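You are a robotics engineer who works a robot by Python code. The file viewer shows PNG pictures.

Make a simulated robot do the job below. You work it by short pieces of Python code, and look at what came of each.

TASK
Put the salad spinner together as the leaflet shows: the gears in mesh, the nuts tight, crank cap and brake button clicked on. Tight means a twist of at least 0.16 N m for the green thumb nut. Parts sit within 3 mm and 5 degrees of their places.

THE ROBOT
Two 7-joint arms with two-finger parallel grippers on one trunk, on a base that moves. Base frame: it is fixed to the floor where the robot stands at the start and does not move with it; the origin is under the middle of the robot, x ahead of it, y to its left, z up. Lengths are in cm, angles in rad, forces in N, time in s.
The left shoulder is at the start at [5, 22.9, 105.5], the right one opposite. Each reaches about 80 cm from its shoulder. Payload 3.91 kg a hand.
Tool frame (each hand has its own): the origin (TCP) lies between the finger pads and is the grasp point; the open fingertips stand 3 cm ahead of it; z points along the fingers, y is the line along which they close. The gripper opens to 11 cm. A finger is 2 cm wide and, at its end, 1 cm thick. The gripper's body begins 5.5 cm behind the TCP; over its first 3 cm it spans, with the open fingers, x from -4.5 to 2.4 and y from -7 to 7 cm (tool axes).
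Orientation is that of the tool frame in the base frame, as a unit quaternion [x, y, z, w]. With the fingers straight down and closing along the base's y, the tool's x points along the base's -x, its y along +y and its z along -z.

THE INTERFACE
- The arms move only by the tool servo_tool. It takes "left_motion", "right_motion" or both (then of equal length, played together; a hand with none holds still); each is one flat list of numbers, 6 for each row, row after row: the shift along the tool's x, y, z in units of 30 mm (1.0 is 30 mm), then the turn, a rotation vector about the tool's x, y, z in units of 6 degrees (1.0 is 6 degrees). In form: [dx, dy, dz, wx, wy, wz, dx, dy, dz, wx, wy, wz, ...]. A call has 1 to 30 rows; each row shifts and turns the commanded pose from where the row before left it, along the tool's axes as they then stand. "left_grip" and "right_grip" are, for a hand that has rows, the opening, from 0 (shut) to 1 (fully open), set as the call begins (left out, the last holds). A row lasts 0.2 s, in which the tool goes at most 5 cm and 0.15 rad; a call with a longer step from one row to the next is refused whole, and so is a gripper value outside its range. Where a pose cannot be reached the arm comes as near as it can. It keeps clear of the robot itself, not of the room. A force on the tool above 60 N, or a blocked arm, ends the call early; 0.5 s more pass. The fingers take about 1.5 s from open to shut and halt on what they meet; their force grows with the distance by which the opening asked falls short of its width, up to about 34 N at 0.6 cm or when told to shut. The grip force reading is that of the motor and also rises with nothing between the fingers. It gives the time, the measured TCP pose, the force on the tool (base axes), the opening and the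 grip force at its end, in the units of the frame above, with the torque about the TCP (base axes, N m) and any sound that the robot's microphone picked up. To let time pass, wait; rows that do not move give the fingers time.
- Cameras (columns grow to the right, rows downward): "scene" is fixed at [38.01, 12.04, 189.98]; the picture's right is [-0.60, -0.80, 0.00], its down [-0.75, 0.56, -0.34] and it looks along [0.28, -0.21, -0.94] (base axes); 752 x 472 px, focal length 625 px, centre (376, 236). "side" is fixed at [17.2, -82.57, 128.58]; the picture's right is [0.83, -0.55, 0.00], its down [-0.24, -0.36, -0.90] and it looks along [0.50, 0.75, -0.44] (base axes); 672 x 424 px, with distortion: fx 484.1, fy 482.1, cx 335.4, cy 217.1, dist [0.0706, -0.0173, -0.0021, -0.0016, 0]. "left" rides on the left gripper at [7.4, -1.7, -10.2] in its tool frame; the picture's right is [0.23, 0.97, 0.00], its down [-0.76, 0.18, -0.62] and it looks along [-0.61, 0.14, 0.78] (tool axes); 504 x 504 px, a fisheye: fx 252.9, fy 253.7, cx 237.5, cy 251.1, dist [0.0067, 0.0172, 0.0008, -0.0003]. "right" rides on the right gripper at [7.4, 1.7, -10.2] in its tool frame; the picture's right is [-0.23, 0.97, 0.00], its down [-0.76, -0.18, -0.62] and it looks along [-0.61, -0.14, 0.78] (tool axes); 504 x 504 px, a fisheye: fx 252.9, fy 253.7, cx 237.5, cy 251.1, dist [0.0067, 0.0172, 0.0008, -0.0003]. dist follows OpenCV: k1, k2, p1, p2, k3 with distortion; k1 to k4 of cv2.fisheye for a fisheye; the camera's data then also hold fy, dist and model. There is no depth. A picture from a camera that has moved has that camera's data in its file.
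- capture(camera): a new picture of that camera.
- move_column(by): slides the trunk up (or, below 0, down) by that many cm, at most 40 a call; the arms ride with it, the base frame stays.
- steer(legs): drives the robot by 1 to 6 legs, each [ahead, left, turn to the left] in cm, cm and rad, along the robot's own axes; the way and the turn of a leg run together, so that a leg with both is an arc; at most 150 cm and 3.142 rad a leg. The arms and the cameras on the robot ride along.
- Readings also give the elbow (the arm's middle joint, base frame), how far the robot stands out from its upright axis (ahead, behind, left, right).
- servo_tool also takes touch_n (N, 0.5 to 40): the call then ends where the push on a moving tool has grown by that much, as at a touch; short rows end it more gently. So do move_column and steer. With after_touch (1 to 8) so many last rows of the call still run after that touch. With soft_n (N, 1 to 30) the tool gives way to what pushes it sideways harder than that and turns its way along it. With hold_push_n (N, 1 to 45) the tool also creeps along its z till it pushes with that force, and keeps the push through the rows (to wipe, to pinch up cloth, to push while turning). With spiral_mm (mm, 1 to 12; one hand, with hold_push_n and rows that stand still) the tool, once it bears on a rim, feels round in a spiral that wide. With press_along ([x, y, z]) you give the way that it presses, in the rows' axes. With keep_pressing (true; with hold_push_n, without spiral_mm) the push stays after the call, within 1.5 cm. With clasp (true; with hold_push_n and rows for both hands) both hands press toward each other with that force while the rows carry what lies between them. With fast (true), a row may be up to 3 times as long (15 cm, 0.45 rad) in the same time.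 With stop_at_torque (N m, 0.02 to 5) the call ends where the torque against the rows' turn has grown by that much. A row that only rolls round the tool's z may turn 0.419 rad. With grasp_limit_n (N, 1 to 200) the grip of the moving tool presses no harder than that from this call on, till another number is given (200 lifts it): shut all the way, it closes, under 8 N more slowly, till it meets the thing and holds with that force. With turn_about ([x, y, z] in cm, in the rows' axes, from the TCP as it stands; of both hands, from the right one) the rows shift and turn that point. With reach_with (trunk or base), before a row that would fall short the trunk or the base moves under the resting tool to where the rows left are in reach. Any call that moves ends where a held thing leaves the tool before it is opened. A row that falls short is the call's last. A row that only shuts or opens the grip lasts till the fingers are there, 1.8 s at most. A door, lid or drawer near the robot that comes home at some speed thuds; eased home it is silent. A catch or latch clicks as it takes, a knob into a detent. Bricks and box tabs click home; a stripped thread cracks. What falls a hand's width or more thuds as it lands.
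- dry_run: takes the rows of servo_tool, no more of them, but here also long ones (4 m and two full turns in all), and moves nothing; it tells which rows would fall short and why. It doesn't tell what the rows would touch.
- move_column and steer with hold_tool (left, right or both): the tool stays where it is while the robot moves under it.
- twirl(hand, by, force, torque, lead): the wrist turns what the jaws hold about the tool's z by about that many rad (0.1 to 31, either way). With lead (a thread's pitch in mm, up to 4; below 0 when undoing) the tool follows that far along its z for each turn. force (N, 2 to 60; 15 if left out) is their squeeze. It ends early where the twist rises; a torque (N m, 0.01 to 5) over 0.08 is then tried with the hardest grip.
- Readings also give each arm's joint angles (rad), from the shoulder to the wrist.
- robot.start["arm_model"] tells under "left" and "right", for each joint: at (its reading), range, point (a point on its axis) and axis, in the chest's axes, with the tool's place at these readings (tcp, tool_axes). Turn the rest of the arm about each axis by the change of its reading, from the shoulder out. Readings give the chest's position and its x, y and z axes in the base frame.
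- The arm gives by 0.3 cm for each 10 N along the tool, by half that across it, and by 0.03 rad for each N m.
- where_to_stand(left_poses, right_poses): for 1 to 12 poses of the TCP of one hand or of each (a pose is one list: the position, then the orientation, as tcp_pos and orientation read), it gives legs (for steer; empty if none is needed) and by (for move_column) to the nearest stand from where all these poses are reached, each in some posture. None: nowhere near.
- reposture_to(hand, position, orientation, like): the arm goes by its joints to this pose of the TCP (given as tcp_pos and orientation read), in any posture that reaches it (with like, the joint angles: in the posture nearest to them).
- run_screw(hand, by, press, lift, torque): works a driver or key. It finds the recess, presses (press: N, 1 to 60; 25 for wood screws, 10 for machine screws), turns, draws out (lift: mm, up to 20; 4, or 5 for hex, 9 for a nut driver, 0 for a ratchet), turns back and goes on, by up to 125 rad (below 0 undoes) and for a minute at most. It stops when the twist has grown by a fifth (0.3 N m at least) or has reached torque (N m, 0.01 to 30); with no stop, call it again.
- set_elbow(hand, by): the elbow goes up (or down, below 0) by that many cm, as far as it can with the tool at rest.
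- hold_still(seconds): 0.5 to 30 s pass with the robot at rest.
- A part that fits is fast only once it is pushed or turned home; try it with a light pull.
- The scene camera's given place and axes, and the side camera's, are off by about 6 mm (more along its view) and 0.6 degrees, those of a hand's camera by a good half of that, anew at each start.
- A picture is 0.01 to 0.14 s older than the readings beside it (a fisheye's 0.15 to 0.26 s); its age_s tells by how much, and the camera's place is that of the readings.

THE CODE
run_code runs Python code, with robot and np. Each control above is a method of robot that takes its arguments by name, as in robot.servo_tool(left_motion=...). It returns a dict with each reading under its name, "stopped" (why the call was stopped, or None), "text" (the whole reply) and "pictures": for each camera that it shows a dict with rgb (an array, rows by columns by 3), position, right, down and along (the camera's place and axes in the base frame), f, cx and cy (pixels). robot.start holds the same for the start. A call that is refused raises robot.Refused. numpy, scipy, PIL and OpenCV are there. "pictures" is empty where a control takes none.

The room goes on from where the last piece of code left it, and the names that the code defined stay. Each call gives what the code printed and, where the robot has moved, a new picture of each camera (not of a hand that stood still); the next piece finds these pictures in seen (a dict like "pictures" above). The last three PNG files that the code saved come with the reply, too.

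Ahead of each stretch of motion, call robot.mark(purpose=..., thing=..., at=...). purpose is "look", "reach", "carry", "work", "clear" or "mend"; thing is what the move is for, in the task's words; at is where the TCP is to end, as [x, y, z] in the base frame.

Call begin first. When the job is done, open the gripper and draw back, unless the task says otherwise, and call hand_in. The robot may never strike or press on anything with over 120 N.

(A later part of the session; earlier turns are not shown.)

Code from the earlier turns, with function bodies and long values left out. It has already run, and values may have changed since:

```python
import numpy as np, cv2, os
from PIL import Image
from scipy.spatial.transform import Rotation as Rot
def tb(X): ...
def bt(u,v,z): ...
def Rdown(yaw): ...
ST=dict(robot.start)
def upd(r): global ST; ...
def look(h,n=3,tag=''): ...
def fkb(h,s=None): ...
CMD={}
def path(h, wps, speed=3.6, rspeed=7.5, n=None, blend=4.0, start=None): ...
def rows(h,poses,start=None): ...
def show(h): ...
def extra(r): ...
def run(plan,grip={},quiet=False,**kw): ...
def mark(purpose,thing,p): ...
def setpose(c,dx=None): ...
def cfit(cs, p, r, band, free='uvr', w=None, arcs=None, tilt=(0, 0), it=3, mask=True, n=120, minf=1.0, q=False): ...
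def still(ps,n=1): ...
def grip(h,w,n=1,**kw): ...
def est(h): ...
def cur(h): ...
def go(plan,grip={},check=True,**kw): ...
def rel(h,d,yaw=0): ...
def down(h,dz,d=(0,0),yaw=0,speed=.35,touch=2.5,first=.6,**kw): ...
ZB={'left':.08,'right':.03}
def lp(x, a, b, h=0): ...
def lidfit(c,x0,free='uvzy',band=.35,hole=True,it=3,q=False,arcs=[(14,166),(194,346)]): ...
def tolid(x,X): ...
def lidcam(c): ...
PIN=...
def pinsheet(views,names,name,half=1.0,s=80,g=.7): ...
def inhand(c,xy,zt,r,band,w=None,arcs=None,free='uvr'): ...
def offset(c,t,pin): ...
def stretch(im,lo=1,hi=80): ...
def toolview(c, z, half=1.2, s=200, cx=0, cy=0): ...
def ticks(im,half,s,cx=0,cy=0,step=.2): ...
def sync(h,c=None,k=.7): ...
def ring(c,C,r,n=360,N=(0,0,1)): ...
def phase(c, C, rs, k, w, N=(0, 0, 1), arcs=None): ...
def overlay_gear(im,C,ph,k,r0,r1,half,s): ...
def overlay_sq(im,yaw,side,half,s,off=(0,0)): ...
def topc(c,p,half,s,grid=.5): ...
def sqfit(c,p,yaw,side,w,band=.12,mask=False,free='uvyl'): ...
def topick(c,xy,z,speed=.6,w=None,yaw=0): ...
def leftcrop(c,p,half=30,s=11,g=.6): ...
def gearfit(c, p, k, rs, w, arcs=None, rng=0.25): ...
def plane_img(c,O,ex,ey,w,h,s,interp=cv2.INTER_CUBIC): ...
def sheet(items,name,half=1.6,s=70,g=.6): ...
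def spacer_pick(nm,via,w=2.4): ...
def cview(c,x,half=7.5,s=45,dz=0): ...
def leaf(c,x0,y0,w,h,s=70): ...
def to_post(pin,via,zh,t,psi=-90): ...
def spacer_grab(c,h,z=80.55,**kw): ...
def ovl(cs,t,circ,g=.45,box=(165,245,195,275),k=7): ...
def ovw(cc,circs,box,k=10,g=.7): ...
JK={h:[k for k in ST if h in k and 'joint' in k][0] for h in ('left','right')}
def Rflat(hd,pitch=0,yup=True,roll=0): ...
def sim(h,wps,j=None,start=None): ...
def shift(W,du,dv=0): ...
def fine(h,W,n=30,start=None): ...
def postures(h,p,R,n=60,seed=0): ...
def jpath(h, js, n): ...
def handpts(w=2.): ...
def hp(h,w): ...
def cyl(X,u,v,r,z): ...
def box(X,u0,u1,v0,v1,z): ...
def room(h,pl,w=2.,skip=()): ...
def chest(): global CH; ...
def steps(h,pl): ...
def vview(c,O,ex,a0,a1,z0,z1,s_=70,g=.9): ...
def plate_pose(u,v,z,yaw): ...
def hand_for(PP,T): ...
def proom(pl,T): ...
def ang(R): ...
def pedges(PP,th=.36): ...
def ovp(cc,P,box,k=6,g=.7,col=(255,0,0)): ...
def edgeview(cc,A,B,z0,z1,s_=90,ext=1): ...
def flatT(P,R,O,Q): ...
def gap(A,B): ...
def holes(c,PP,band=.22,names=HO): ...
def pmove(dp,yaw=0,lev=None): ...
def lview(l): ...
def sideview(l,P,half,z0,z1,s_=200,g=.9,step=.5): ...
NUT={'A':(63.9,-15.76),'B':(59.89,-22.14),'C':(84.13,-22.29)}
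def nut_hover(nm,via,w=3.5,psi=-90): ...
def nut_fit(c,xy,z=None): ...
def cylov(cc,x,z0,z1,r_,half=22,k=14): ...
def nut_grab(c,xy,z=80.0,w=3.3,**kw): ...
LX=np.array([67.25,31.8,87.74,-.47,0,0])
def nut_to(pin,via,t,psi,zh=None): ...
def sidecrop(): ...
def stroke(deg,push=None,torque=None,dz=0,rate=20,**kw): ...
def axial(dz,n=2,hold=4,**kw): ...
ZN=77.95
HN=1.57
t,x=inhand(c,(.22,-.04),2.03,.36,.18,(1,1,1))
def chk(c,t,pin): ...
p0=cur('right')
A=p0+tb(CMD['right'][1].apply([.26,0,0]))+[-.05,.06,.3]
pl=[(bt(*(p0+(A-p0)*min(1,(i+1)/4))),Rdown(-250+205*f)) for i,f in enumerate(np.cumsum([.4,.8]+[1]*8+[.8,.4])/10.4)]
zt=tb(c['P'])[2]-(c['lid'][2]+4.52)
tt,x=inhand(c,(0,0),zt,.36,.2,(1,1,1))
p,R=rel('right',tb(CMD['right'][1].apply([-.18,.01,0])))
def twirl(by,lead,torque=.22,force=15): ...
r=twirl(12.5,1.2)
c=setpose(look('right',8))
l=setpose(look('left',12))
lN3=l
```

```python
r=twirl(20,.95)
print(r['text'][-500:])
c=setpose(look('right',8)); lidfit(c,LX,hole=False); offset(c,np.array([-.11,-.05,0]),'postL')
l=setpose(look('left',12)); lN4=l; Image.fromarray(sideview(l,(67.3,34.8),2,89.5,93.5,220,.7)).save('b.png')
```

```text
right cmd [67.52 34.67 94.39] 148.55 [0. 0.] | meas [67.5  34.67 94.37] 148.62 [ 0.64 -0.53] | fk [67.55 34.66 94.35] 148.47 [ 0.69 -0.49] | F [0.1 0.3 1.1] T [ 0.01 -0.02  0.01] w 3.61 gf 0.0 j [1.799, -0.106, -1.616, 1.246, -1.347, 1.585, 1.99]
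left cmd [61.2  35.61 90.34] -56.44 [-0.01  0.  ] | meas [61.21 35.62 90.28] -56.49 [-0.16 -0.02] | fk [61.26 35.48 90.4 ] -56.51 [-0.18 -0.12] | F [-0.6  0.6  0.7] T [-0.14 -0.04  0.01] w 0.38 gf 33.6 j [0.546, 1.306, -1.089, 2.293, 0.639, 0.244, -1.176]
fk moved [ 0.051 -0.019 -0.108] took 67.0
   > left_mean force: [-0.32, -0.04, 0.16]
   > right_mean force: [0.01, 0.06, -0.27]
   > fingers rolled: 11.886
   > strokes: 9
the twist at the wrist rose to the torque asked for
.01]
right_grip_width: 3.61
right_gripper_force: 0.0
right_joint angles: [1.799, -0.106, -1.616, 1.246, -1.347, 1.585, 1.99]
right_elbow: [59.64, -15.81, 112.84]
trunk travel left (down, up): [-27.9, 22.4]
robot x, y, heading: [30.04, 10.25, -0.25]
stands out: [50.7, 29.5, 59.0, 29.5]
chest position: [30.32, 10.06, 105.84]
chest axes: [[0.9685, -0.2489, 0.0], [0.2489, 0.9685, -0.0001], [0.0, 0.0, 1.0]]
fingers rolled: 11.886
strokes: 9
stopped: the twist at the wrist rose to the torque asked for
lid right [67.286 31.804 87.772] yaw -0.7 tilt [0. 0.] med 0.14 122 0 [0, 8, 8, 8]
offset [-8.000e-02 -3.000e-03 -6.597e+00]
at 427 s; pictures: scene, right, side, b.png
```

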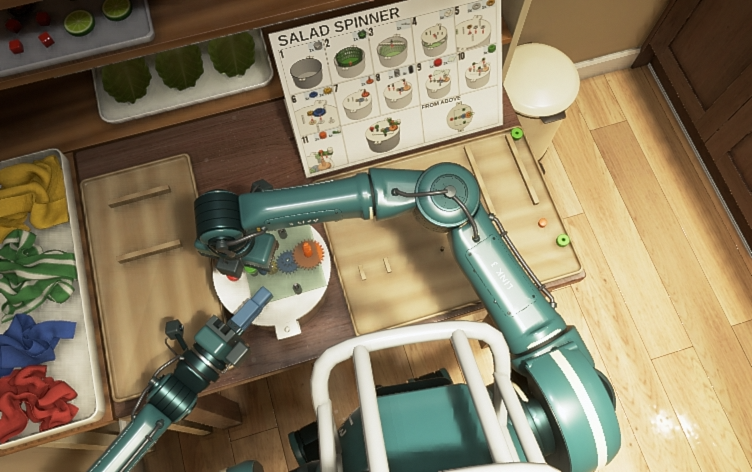

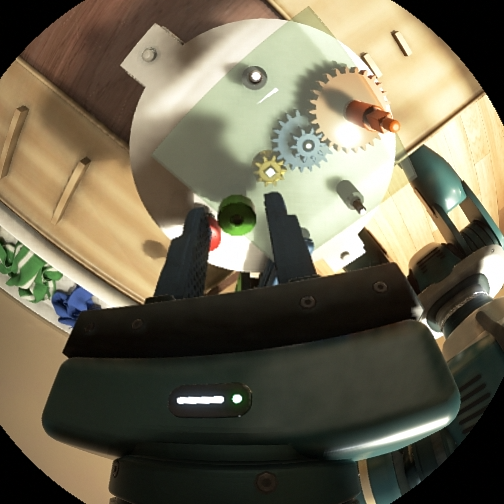

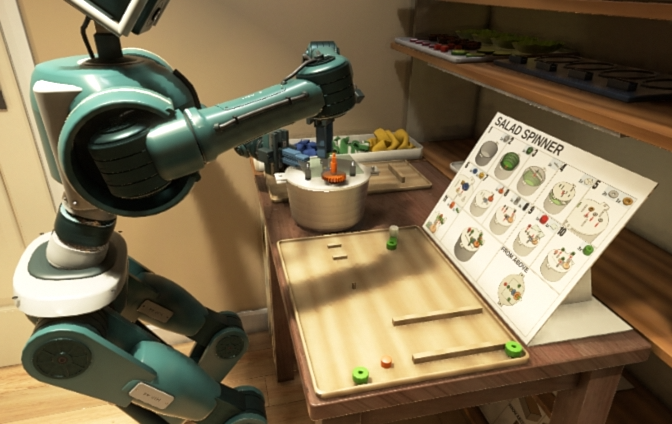

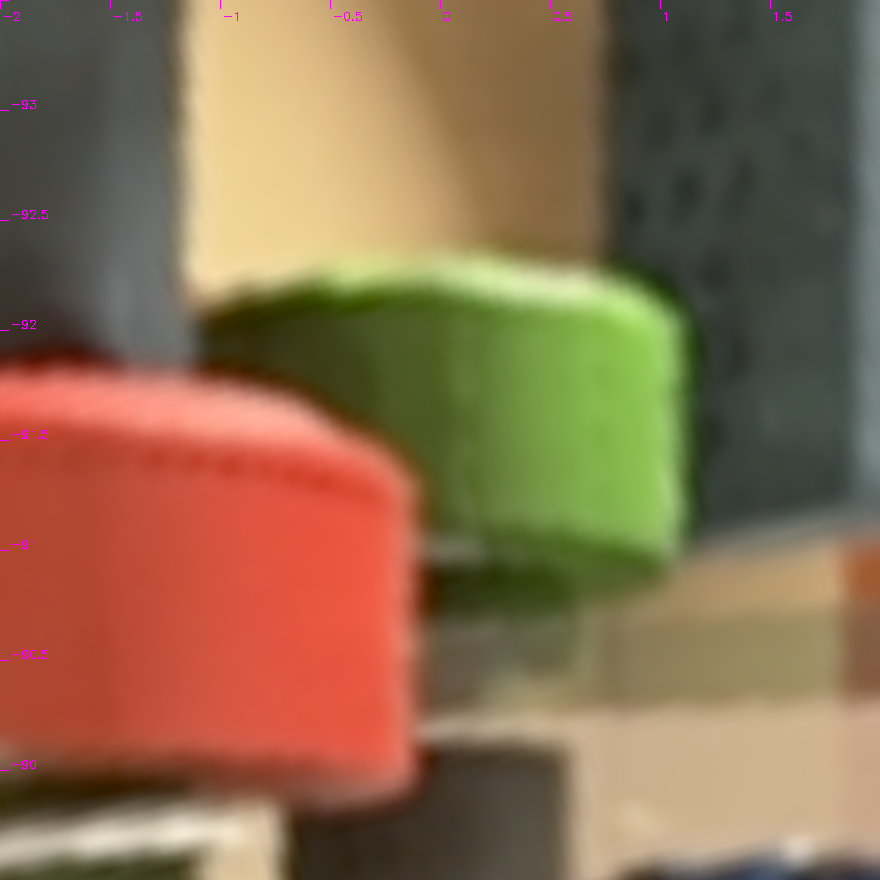

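```python
def wide(l): return sideview(l,(67.3,32),8,87,95,90,.8,1)
Image.fromarray(np.vstack([wide(lN3),wide(lN4)])).save('a.png'); sidecrop().save('b.png')
```

```text
at 427 s; pictures: a.png, b.png
```

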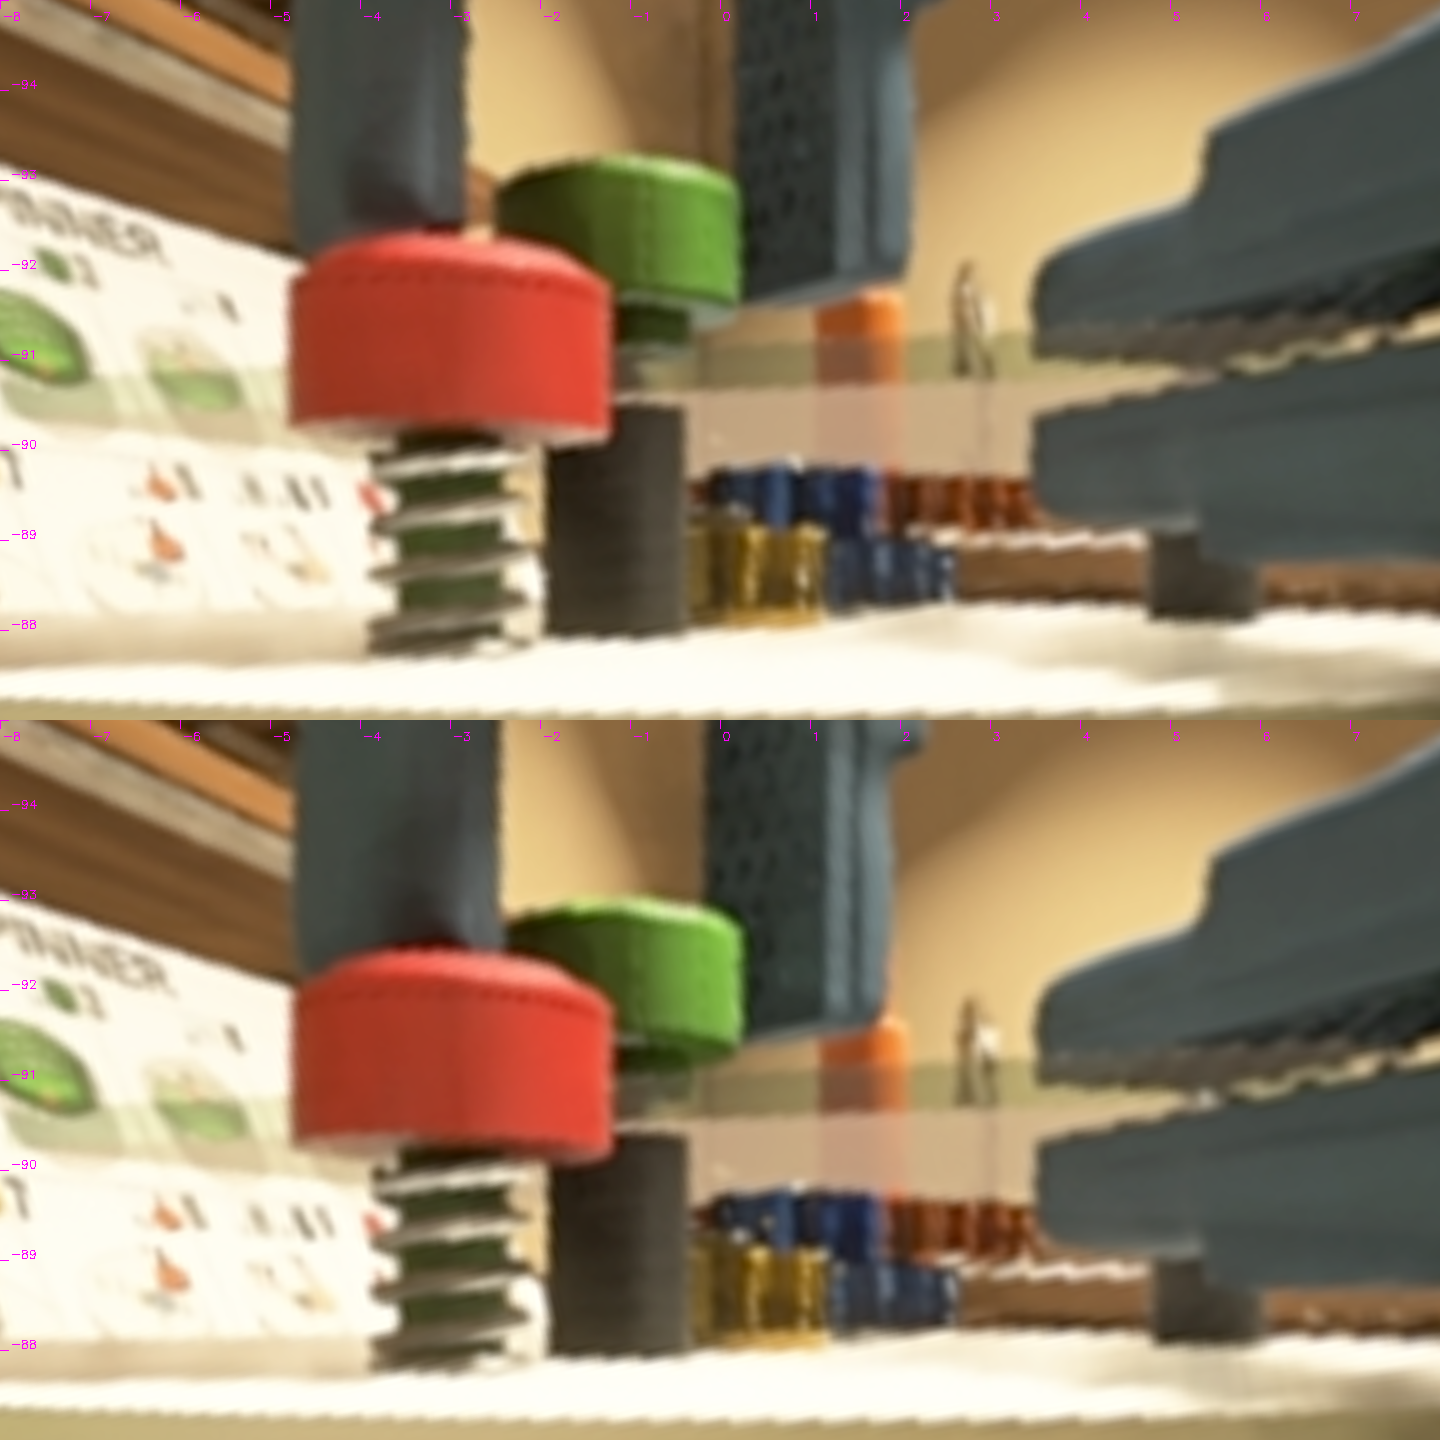

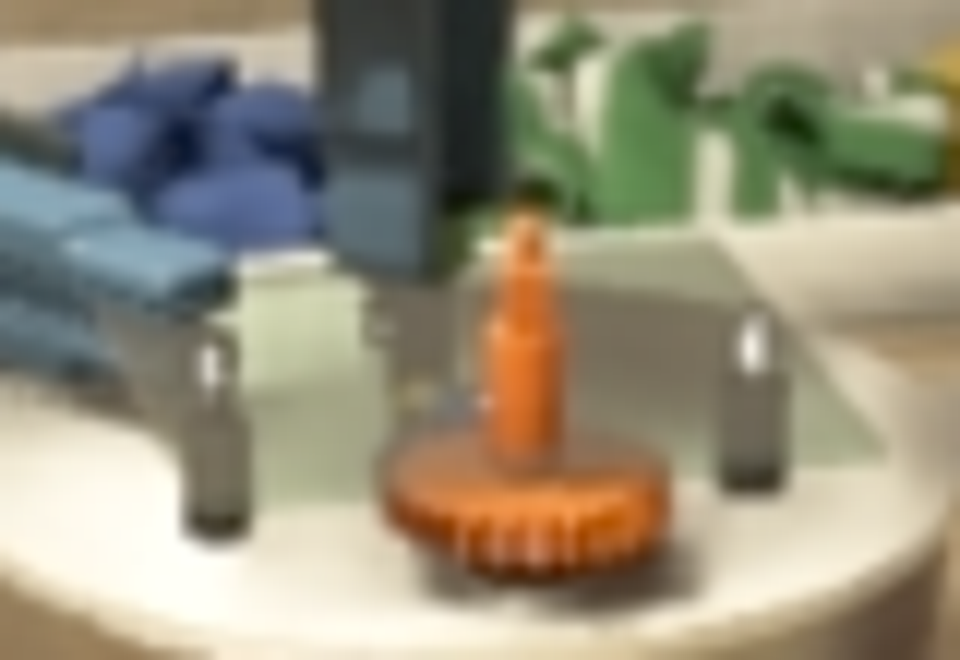

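```python
mark('clear','green thumb nut',(67.5,34.7,98))
p0=cur('right'); ps=ang(CMD['right'][1])[0]-360
c=nut_hover('B',[(p0+[0,0,4.5],Rdown(ps)),((65,22,100),Rdown(ps+45)),((61,-12,94),Rdown(-100))],w=3.4); h=nut_fit(c,NUT['B'])
```

```text
right room {'table': (np.float64(3.2), 26), 'rim': (np.float64(4.3), 26), 'bowl': (np.float64(3.7), 0), 'tabs': (np.float64(2.9), 0), 'shaft': (np.float64(1.8), 6), 'ogear': (np.float64(4.5), 0), 'pL': (np.float64(1.1), 0), 'pN': (np.float64(4.8), 0), 'stem': (np.float64(0.5), 0)}
right cmd [ 59.89 -22.14  82.8 ] -90.0 [0. 0.] | meas [ 60.23 -22.12  83.32] -89.93 [ 0.84 -0.59] | fk [ 60.06 -22.17  83.22] -89.8 [ 0.66 -0.5 ] | F [-0.9  0.   0. ] T [-0.01 -0.03 -0.02] w 3.43 gf 0.0 j [1.401, 1.719, -1.538, 2.093, -1.63, 1.435, -1.103]
t 433.3 stopped None chest [ 25.02  19.74 105.69]
   > left_mean force: [-0.52, 0.76, 0.17]
   > right_mean force: [-0.14, -0.15, -0.11]
   > right joints allow a turn about the tool's z of: [4.014, -1.745]
circle [ 59.874 -22.145  77.95 ] r 0.396 tilt [0. 0.] n [120] med 0.15
circle [ 59.872 -22.145  77.95 ] r 0.397 tilt [0. 0.] n [120] med 0.07
at 433 s; pictures: scene, right, side, a.png
```

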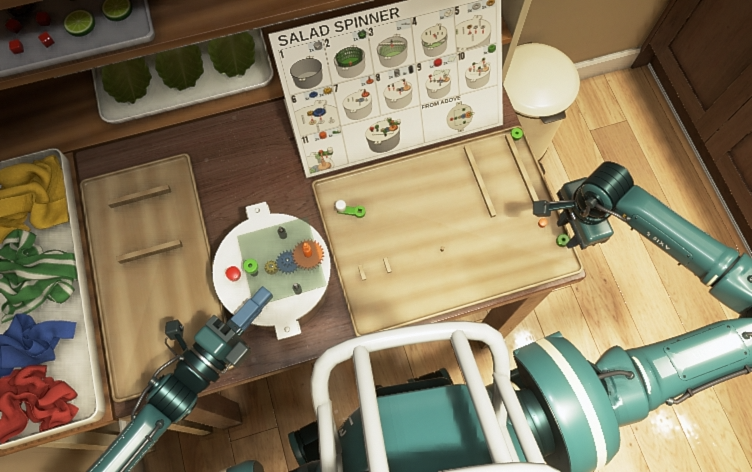

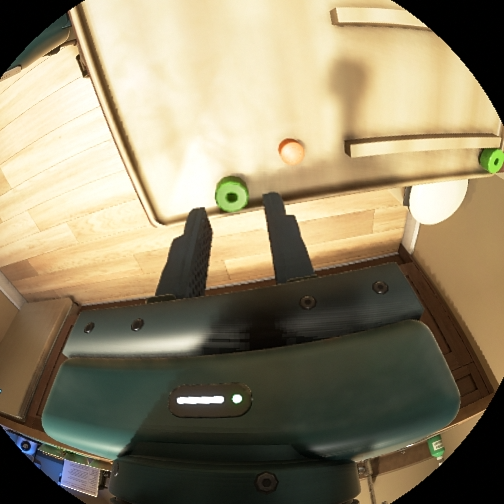

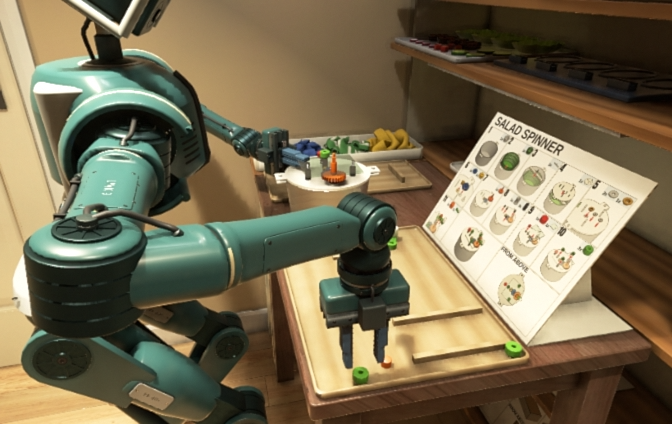

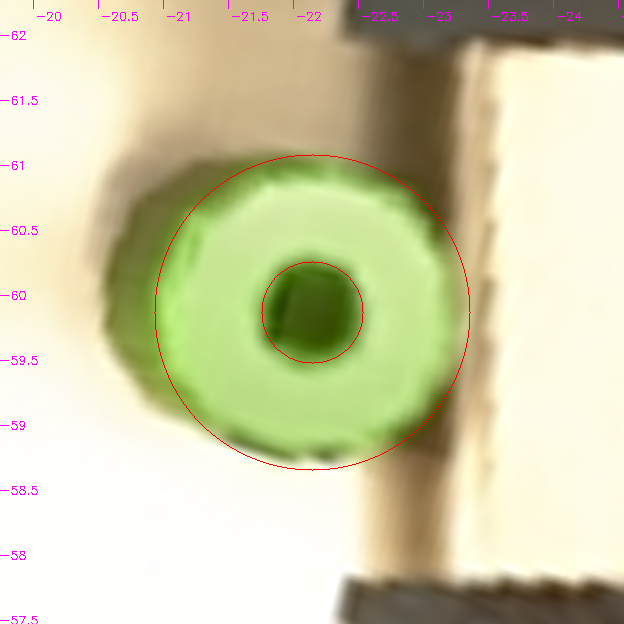

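```python
AX=np.array([-.11,-.04,0])
def nut_grab(c,xy,z=80.3,w=3.2,psi=-90,fix=False):
    h=cfit([c],(xy[0],xy[1],ZN),.39,.3,'uvr',w=(1,1,1),mask=False,q=True); h=cfit([c],h[:3],h[3],.14,'uvr',w=(1,1,1),mask=False)
    CMD['right']=(c['P'],c['R'] if fix else CMD['right'][1]); R=Rdown(psi); A=np.r_[h[:2]-tb(R.apply(AX))[:2],z]; z0=tb(c['P'])[2]
    go({'right':path('right',[(A+[0,0,(z0-z)*.6],R),(A,R)],speed=.6,rspeed=3,blend=.5)},{'right':w},check=False,quiet=True)
    r=grip('right',0,grasp_limit_n=18); assert 2.1<ST['right_grip_width']<2.6
    c2=setpose(look('right',6)); zt=tb(c2['P'])[2]-ZN
    t,x=inhand(c2,(-.1,-.04),zt,.38,.2,(1,1,1)); ovl([c2],t,((0,1.17),(0,.37),(1.15,1.17)),g=.7,box=(170,250,195,275),k=9); return c2,t
c2,t=nut_grab(c,h[:2],fix=True)
```

```text
circle [ 59.872 -22.145  77.95 ] r 0.397 tilt [0. 0.] n [120] med 0.1
right cmd [ 59.91 -22.03  80.3 ] -90.0 [0. 0.] | meas [ 59.94 -21.98  80.5 ] -89.68 [-0.06  0.32] | fk [ 59.8  -22.11  80.31] -89.76 [-0.17  0.22] | F [ 0.  -1.6  0.9] T [ 0.01  0.05 -0.01] w 2.28 gf 16.2 j [1.347, 1.703, -1.587, 2.072, -1.656, 1.349, -1.105]
t 436.0 stopped None chest [ 25.02  19.74 105.69]
   > left_mean force: [-0.38, 0.62, 0.28]
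   > right_mean force: [0.07, -0.07, 0.01]
   > right joints allow a turn about the tool's z of: [4.014, -1.745]
in hand [-0.059 -0.023  2.416] r 0.448
at 436 s; pictures: scene, right, side, a.png
```

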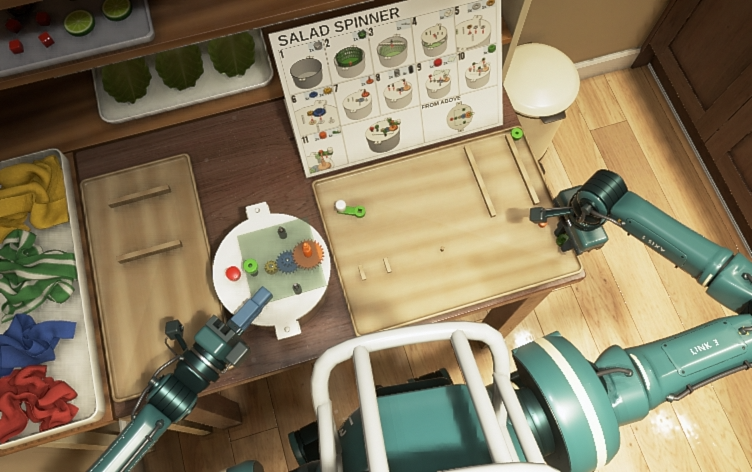

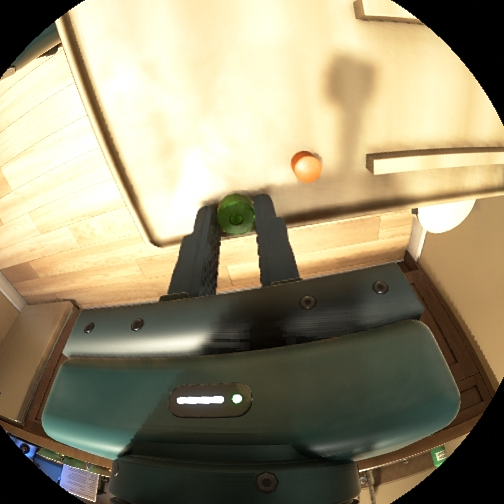

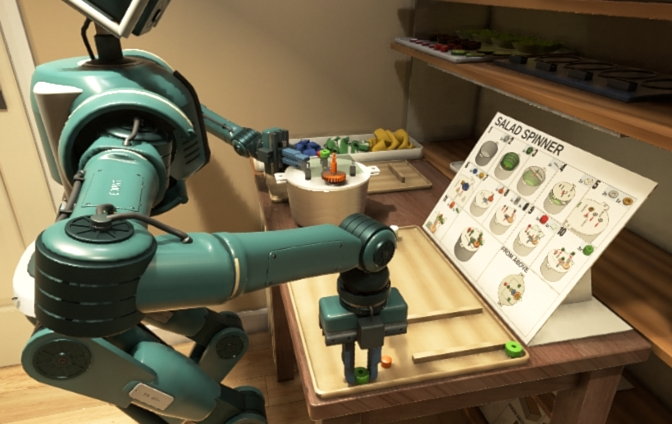

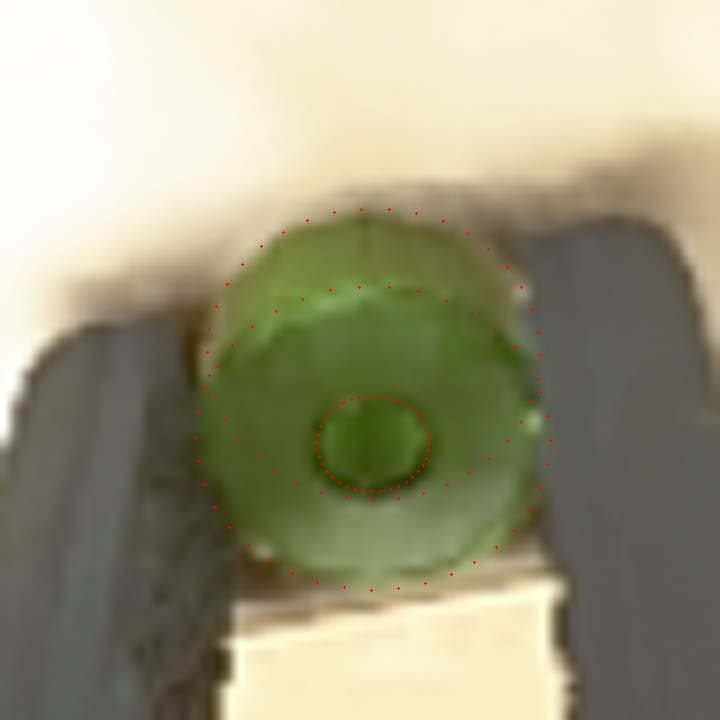

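```python
t=np.array([-.1,-.03,t[2]]); LX=np.array([67.35,31.75,87.75,-.6,0,0]); p0=cur('right')
c,d=nut_to('postN',[(p0+[0,0,5],Rdown(-90)),((60,4,95),None),((61,20,99),None)],t,50,zh=87.75+3.7+.45+t[2]+HN)
Image.fromarray(chk(c,t,'postN')).save('a.png'); inhand(c,t[:2],t[2],.37,.2,(1,1,1))
```

```text
right room {'table': (np.float64(1.0), 0), 'rim': (np.float64(4.0), 0), 'bowl': (np.float64(4.9), 25), 'tabs': (np.float64(4.1), 25), 'shaft': (np.float64(2.5), 21), 'ogear': (np.float64(3.2), 25), 'pN': (np.float64(1.4), 25)}
right 26 max step 2.96 0.137
to left hand 2.3
right cmd [62.03 28.45 95.89] 50.0 [0. 0.] | meas [62.05 28.33 95.83] 49.97 [0.09 0.07] | fk [62.08 28.31 95.93] 49.96 [-0.06 -0.03] | F [ 0.   0.  -0.4] T [0.03 0.   0.  ] w 2.28 gf 16.5 j [1.724, 0.12, -1.445, 1.67, -1.403, 1.698, -2.351]
t 441.9 stopped None chest [ 25.12  19.8  105.85]
   > left_mean force: [0.19, 0.03, -0.36]
   > right_mean force: [0.22, 0.45, -0.26]
   > right joints allow a turn about the tool's z of: [6.109, -0.524]
lid right [67.536 31.82  87.706] yaw -1.23 tilt [0. 0.] med 0.17 89 0 [8, 0, 8, 0]
offset [ 0.104  0.234 -5.765]
in hand [-0.031 -0.027  2.416] r 0.361
at 442 s; pictures: scene, right, side, a.png
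```

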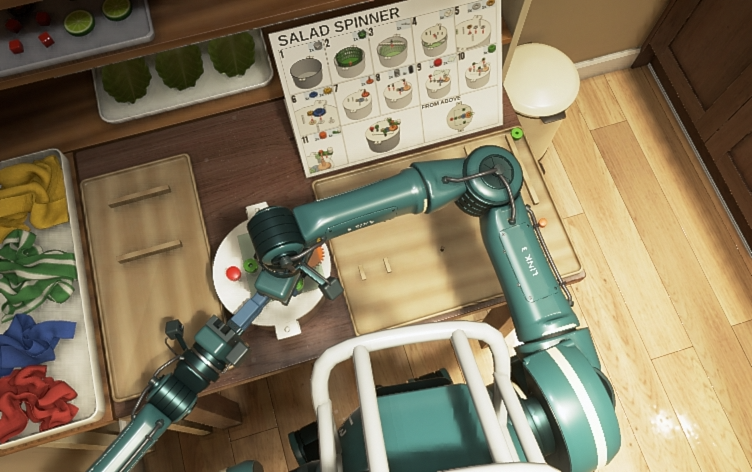

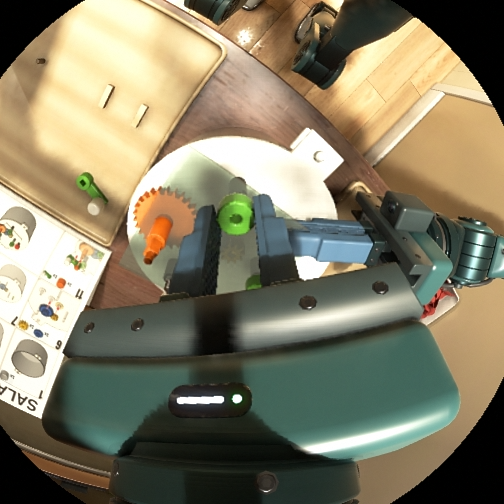

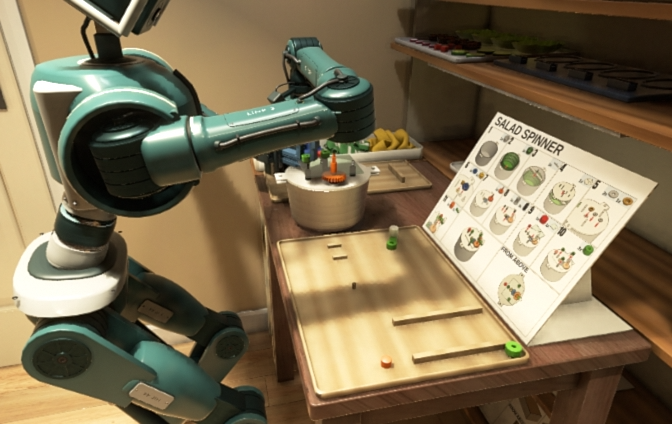

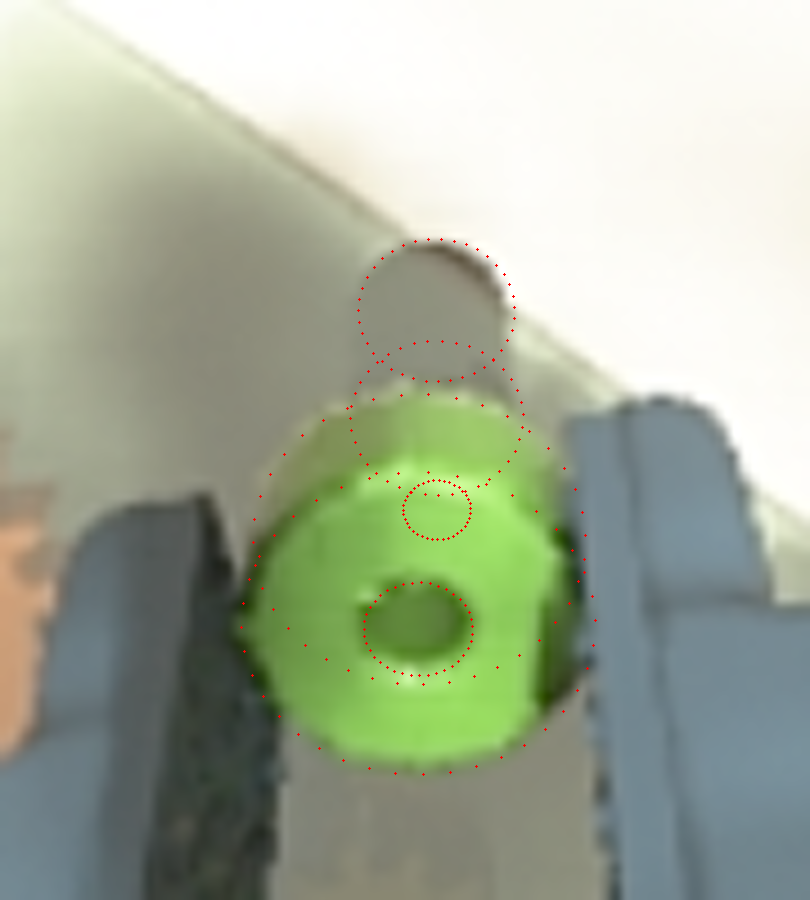

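```python
t=np.array([-.07,-.03,t[2]]); d=offset(c,t,'postN')
r=down('right',1.5,d[:2]+[.02,-.02],speed=.2,touch=2.5,first=.12)
c=setpose(look('right',8)); lidfit(c,LX,hole=False); d=offset(c,t,'postN'); Image.fromarray(chk(c,t,'postN')).save('a.png')
```

```text
offset [ 0.123  0.257 -5.765]
right cmd [62.17 28.68 95.35] 50.0 [0. 0.] | meas [62.15 28.62 95.32] 49.97 [ 0.16 -0.03] | fk [62.18 28.6  95.32] 50.03 [-0.06 -0.02] | F [-0.2 -0.1 -0.1] T [ 0.02 -0.03  0.02] w 2.28 gf 16.2 j [1.714, 0.112, -1.454, 1.663, -1.415, 1.689, -2.354]
t 443.9
   > right joints allow a turn about the tool's z of: [6.109, -0.524]
   > stopped in row 7 (right hand): the force on the tool changed by as much as was asked; the commanded pose now lies on the row's line, as far along as the tool got
lid right [67.487 31.852 87.77 ] yaw -1.1 tilt [0. 0.] med 0.21 89 0 [8, 0, 8, 0]
offset [ 0.023 -0.04  -5.152]
at 444 s; pictures: scene, right, side, a.png
```

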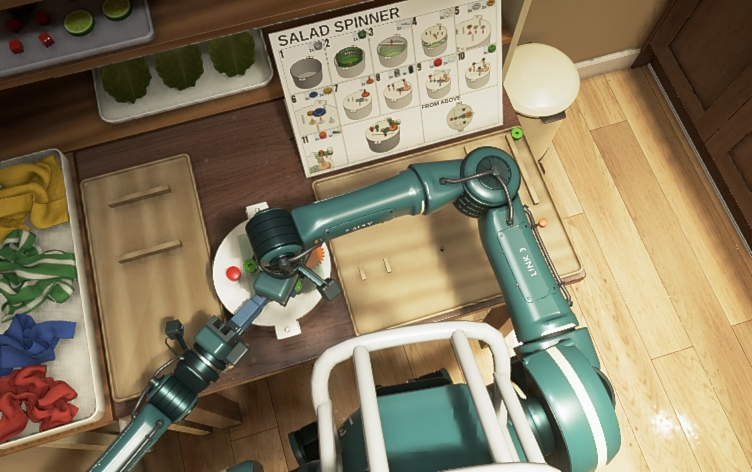

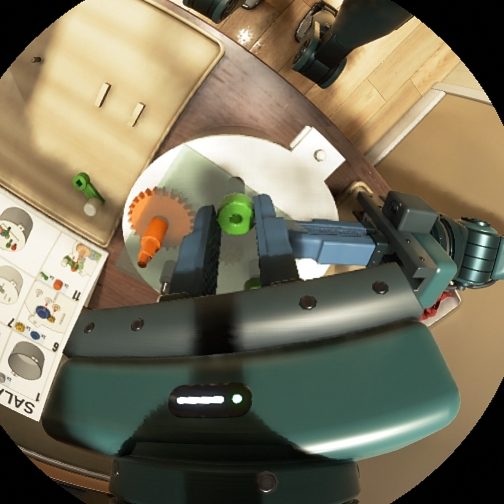

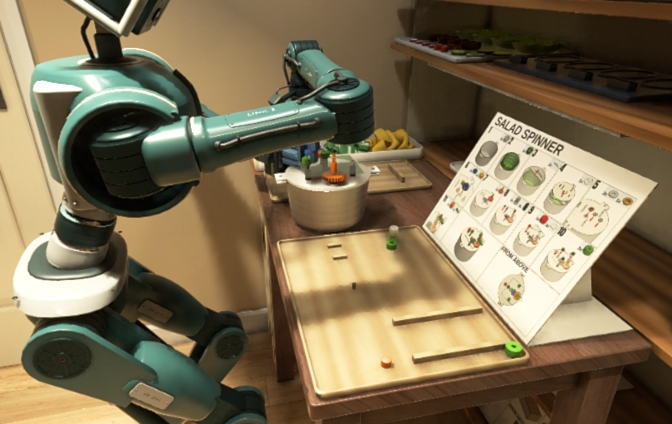

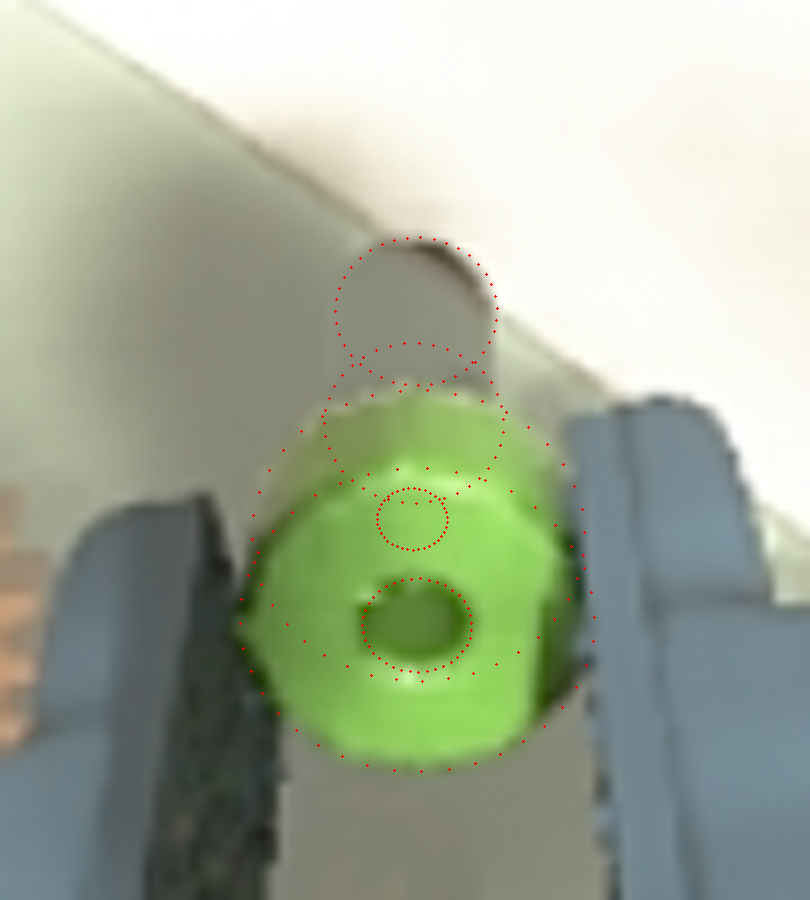

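```python
r=down('right',.9,(.05,-.055),speed=.15,touch=2.5,first=-.02)
c=setpose(look('right',8)); lidfit(c,LX,hole=False); d=offset(c,t,'postN'); Image.fromarray(chk(c,t,'postN')).save('a.png')
```

```text
right cmd [62.22 28.63 95.37] 50.0 [0. 0.] | meas [62.15 28.62 95.35] 49.97 [0.09 0.07] | fk [62.21 28.57 95.33] 49.97 [-0.05 -0.13] | F [0.1 0.4 1.1] T [0.02 0.03 0.01] w 2.28 gf 16.1 j [1.714, 0.112, -1.454, 1.662, -1.415, 1.691, -2.354]
t 445.2
   > right joints allow a turn about the tool's z of: [6.109, -0.524]
   > stopped in row 4 (right hand): the force on the tool changed by as much as was asked; the commanded pose now lies on the row's line, as far along as the tool got
lid right [67.501 31.831 87.757] yaw -1.13 tilt [0. 0.] med 0.21 89 0 [8, 0, 8, 0]
offset [ 0.028 -0.049 -5.187]
at 445 s; pictures: scene, side, a.png
```

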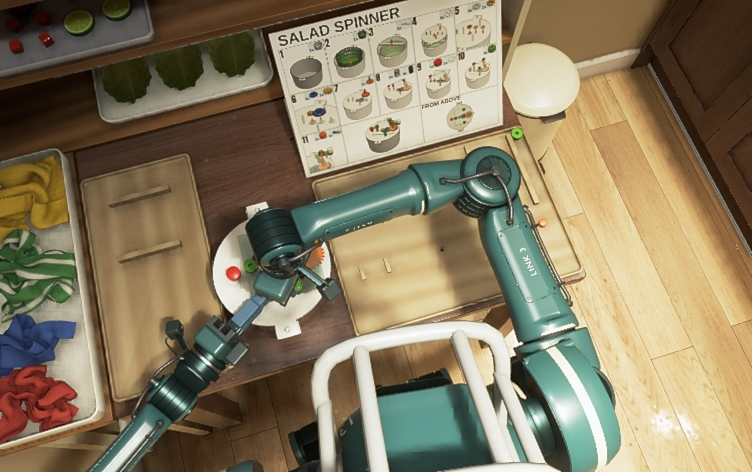

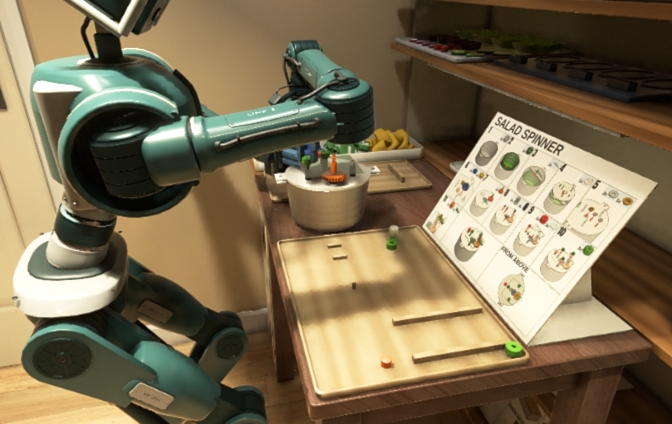

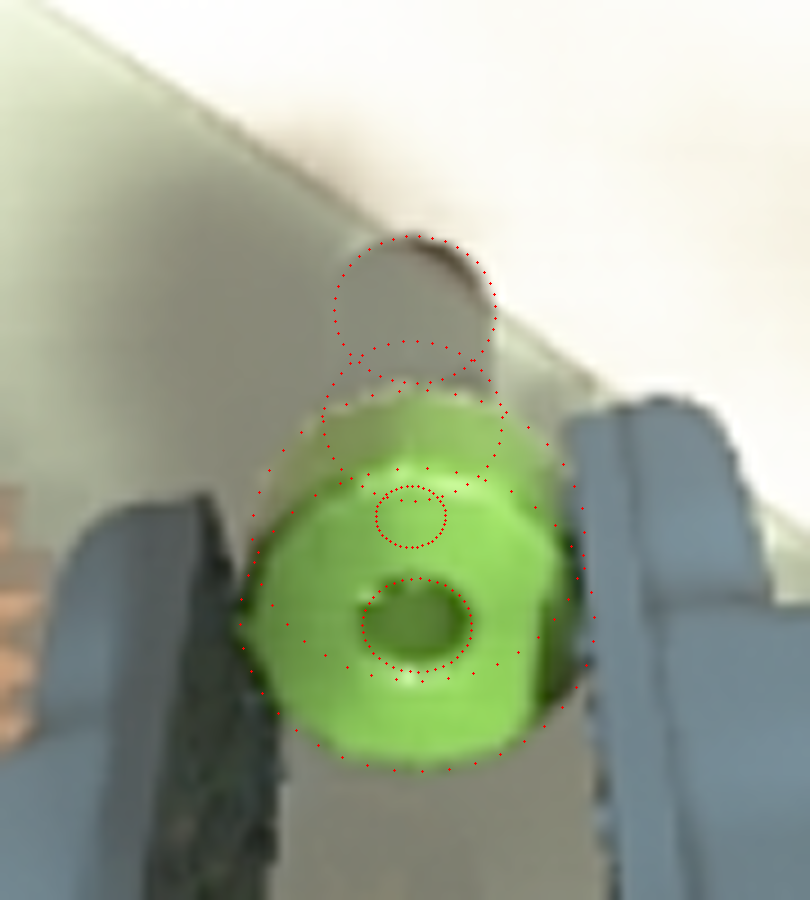

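```python
z0=tb(fkb('right')[0])
r=upd(robot.servo_tool(right_motion=[0.]*12,hold_push_n=4,spiral_mm=2.5)); extra(r); print(r['stopped'],r['time'],(tb(fkb('right')[0])-z0).round(3))
e=est('right'); CMD['right']=(e[0],CMD['right'][1]); show('right'); show('left')
c=setpose(look('right',8)); lidfit(c,LX,hole=False); d=offset(c,t,'postN'); Image.fromarray(chk(c,t,'postN')).save('a.png')
```

```text
> left_mean force: [-0.47, -0.1, 0.05]
   > right_mean force: [0.07, -0.03, 3.42]
   > right joints allow a turn about the tool's z of: [6.109, -0.524]
   > the right tool went since the first touch: [0.06, 0.07, -0.01]
   > stopped in row 2 (right hand): it sank and bears again, or is held from two sides; the commanded pose is now the measured one
stopped in row 2 (right hand): it sank and bears again, or is held from two sides; the commanded pose is now the measured one 450.6 [ 0.009  0.119 -0.545]
right cmd [62.19 28.64 94.8 ] 50.0 [0. 0.] | meas [62.16 28.59 94.81] 50.55 [-0.12 -0.23] | fk [62.22 28.69 94.79] 50.6 [ 0.02 -0.26] | F [0.  1.2 0.6] T [-0.07 -0.   -0.05] w 2.28 gf 16.2 j [1.705, 0.108, -1.461, 1.662, -1.426, 1.686, -2.363]
left cmd [61.2  35.61 90.34] -56.44 [-0.01  0.  ] | meas [61.18 35.71 90.38] -56.41 [-0.45 -0.3 ] | fk [61.19 35.6  90.4 ] -56.53 [-0.41 -0.12] | F [-1.1 -1.1 -0.7] T [-0.07 -0.01  0.04] w 0.38 gf 33.8 j [0.55, 1.307, -1.096, 2.292, 0.649, 0.251, -1.187]
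lid right [67.456 31.918 87.724] yaw -0.96 tilt [0. 0.] med 0.2 90 0 [8, 0, 8, 0]
offset [-0.036  0.006 -4.615]
at 451 s; pictures: scene, right, side, a.png
```

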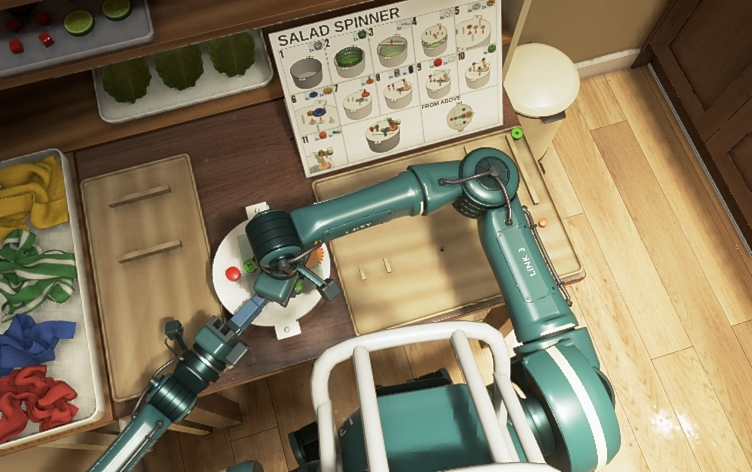

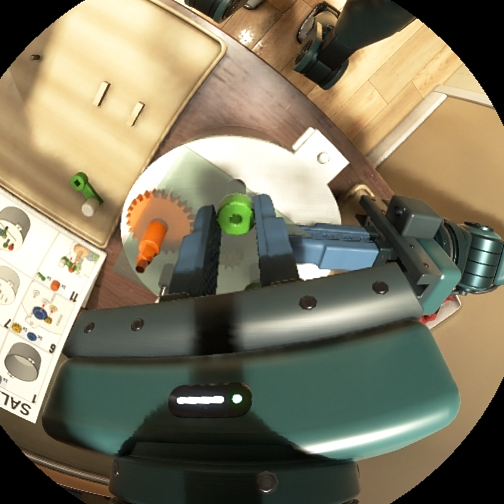

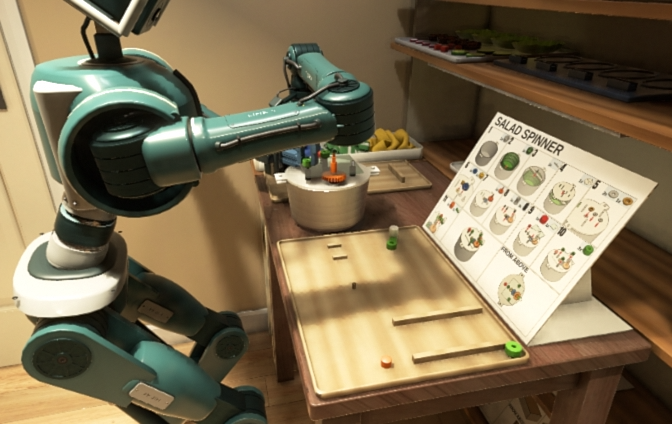

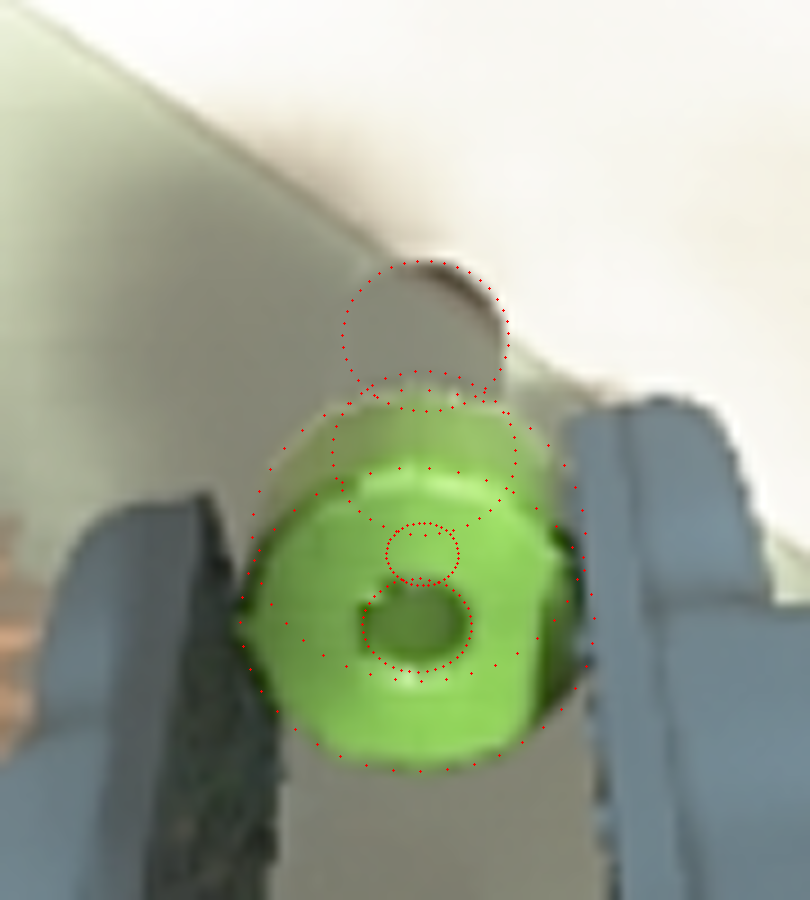

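```python
def roll(deg,dz=0,rate=22,**kw):
    n=max(2,int(np.ceil(abs(deg)/rate))+2); wv=np.ones(n); wv[0]=wv[-1]=.35
    if n>4: wv[1]=wv[-2]=.75
    wv=wv/wv.sum(); m=[]
    for f in wv: m+=[0,0,dz*f/3,0,0,deg*f/6]
    p,R=CMD['right']; r=upd(robot.servo_tool(right_motion=[float(x) for x in m],**kw))
    R2=R*Rot.from_euler('z',deg,degrees=True)
    if r['stopped']: R2=Rot.from_euler('z',ang(est('right')[1])[0]-ang(R)[0],degrees=True)*R
    CMD['right']=(p-[0,0,dz],R2)
    print('roll',deg,'fk',tb(fkb('right')[0]).round(2),'F',tb(r['right_wrist_force']).round(1),'Tz',r['right_torque'][2],'w',r['right_grip_width'],'j7',ST[JK['right']][6],r['stopped'],[x for x in r['text'].split('\n') if 'heard' in x]); return r
def restroke(deg=270):
    grip('right',3.1,quiet=True); roll(-deg); grip('right',0,quiet=True,grasp_limit_n=15)
    return roll(deg,dz=.1*deg/360,stop_at_torque=.1)
def nut_h(c,pin):
    # height of the nut's top over the lid, from where its hole shows on the post's axis
    P=tb(lp(c['lid'],*PIN[pin][:2],4.35)); x=cfit([c],P,.37,.25,'uvr',w=(1,1,1),mask=False,q=True)
    C_=tb(c['position']); e=(P-C_)[:2]; k=((x[:2]-C_[:2])@e)/(e@e); return (C_[2]-c['lid'][2])-(C_[2]-P[2])/k
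mark('work','green thumb nut',tuple(cur('right')-[0,0,.45]))
r=stroke(270,push=2.5,torque=.1)
for i in range(2):
    if not r['stopped']: r=restroke()
c=setpose(look('right',8)); lidfit(c,LX,hole=False); d=offset(c,t,'postN'); Image.fromarray(chk(c,t,'postN')).save('a.png'); print(nut_h(c,'postN')); show('left')
```

```text
right cmd [62.19 28.64 94.78] 140.0 [0. 0.] | meas [62.13 28.62 94.77] 140.47 [-0.29 -0.3 ] | fk [62.22 28.64 94.72] 140.32 [-0.27 -0.24] | F [-1.9 -0.1  2.4] T [0.01 0.09 0.  ] w 2.28 gf 16.2 j [1.957, 0.103, -1.73, 1.66, -1.19, 1.433, 2.283]
fk moved [ 0.001 -0.05  -0.066] j7 by 266.2 t 454.2
   > right joints allow a turn about the tool's z of: [1.396, -5.236]
roll -270 fk [62.22 28.59 94.49] F [-0.5 -0.2 -0.6] Tz 0.01 w 3.08 j7 -2.363 None []
roll 270 fk [62.13 28.72 94.58] F [-2.4 -0.2  1.3] Tz 0.02 w 2.29 j7 2.286 None []
roll -270 fk [62.21 28.69 94.43] F [ 0.3 -0.5  0.6] Tz -0.01 w 3.12 j7 -2.367 None []
roll 270 fk [62.19 28.65 94.35] F [-2.7 -0.1  0.3] Tz 0.02 w 2.3 j7 2.288 None []
lid right [67.411 31.736 87.768] yaw -2.98 tilt [0. 0.] med 0.13 117 0 [3, 8, 0, 8]
offset [-3.000e-03  2.100e-02 -4.218e+00]
4.392662477303402
left cmd [61.2  35.61 90.34] -56.44 [-0.01  0.  ] | meas [61.2  35.73 90.38] -56.57 [-0.45 -0.3 ] | fk [61.19 35.66 90.35] -56.48 [-0.38 -0.2 ] | F [0.5 0.1 0.3] T [-0.07 -0.01  0.02] w 0.38 gf 34.6 j [0.552, 1.309, -1.096, 2.292, 0.649, 0.251, -1.183]
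at 470 s; pictures: scene, right, side, a.png
```

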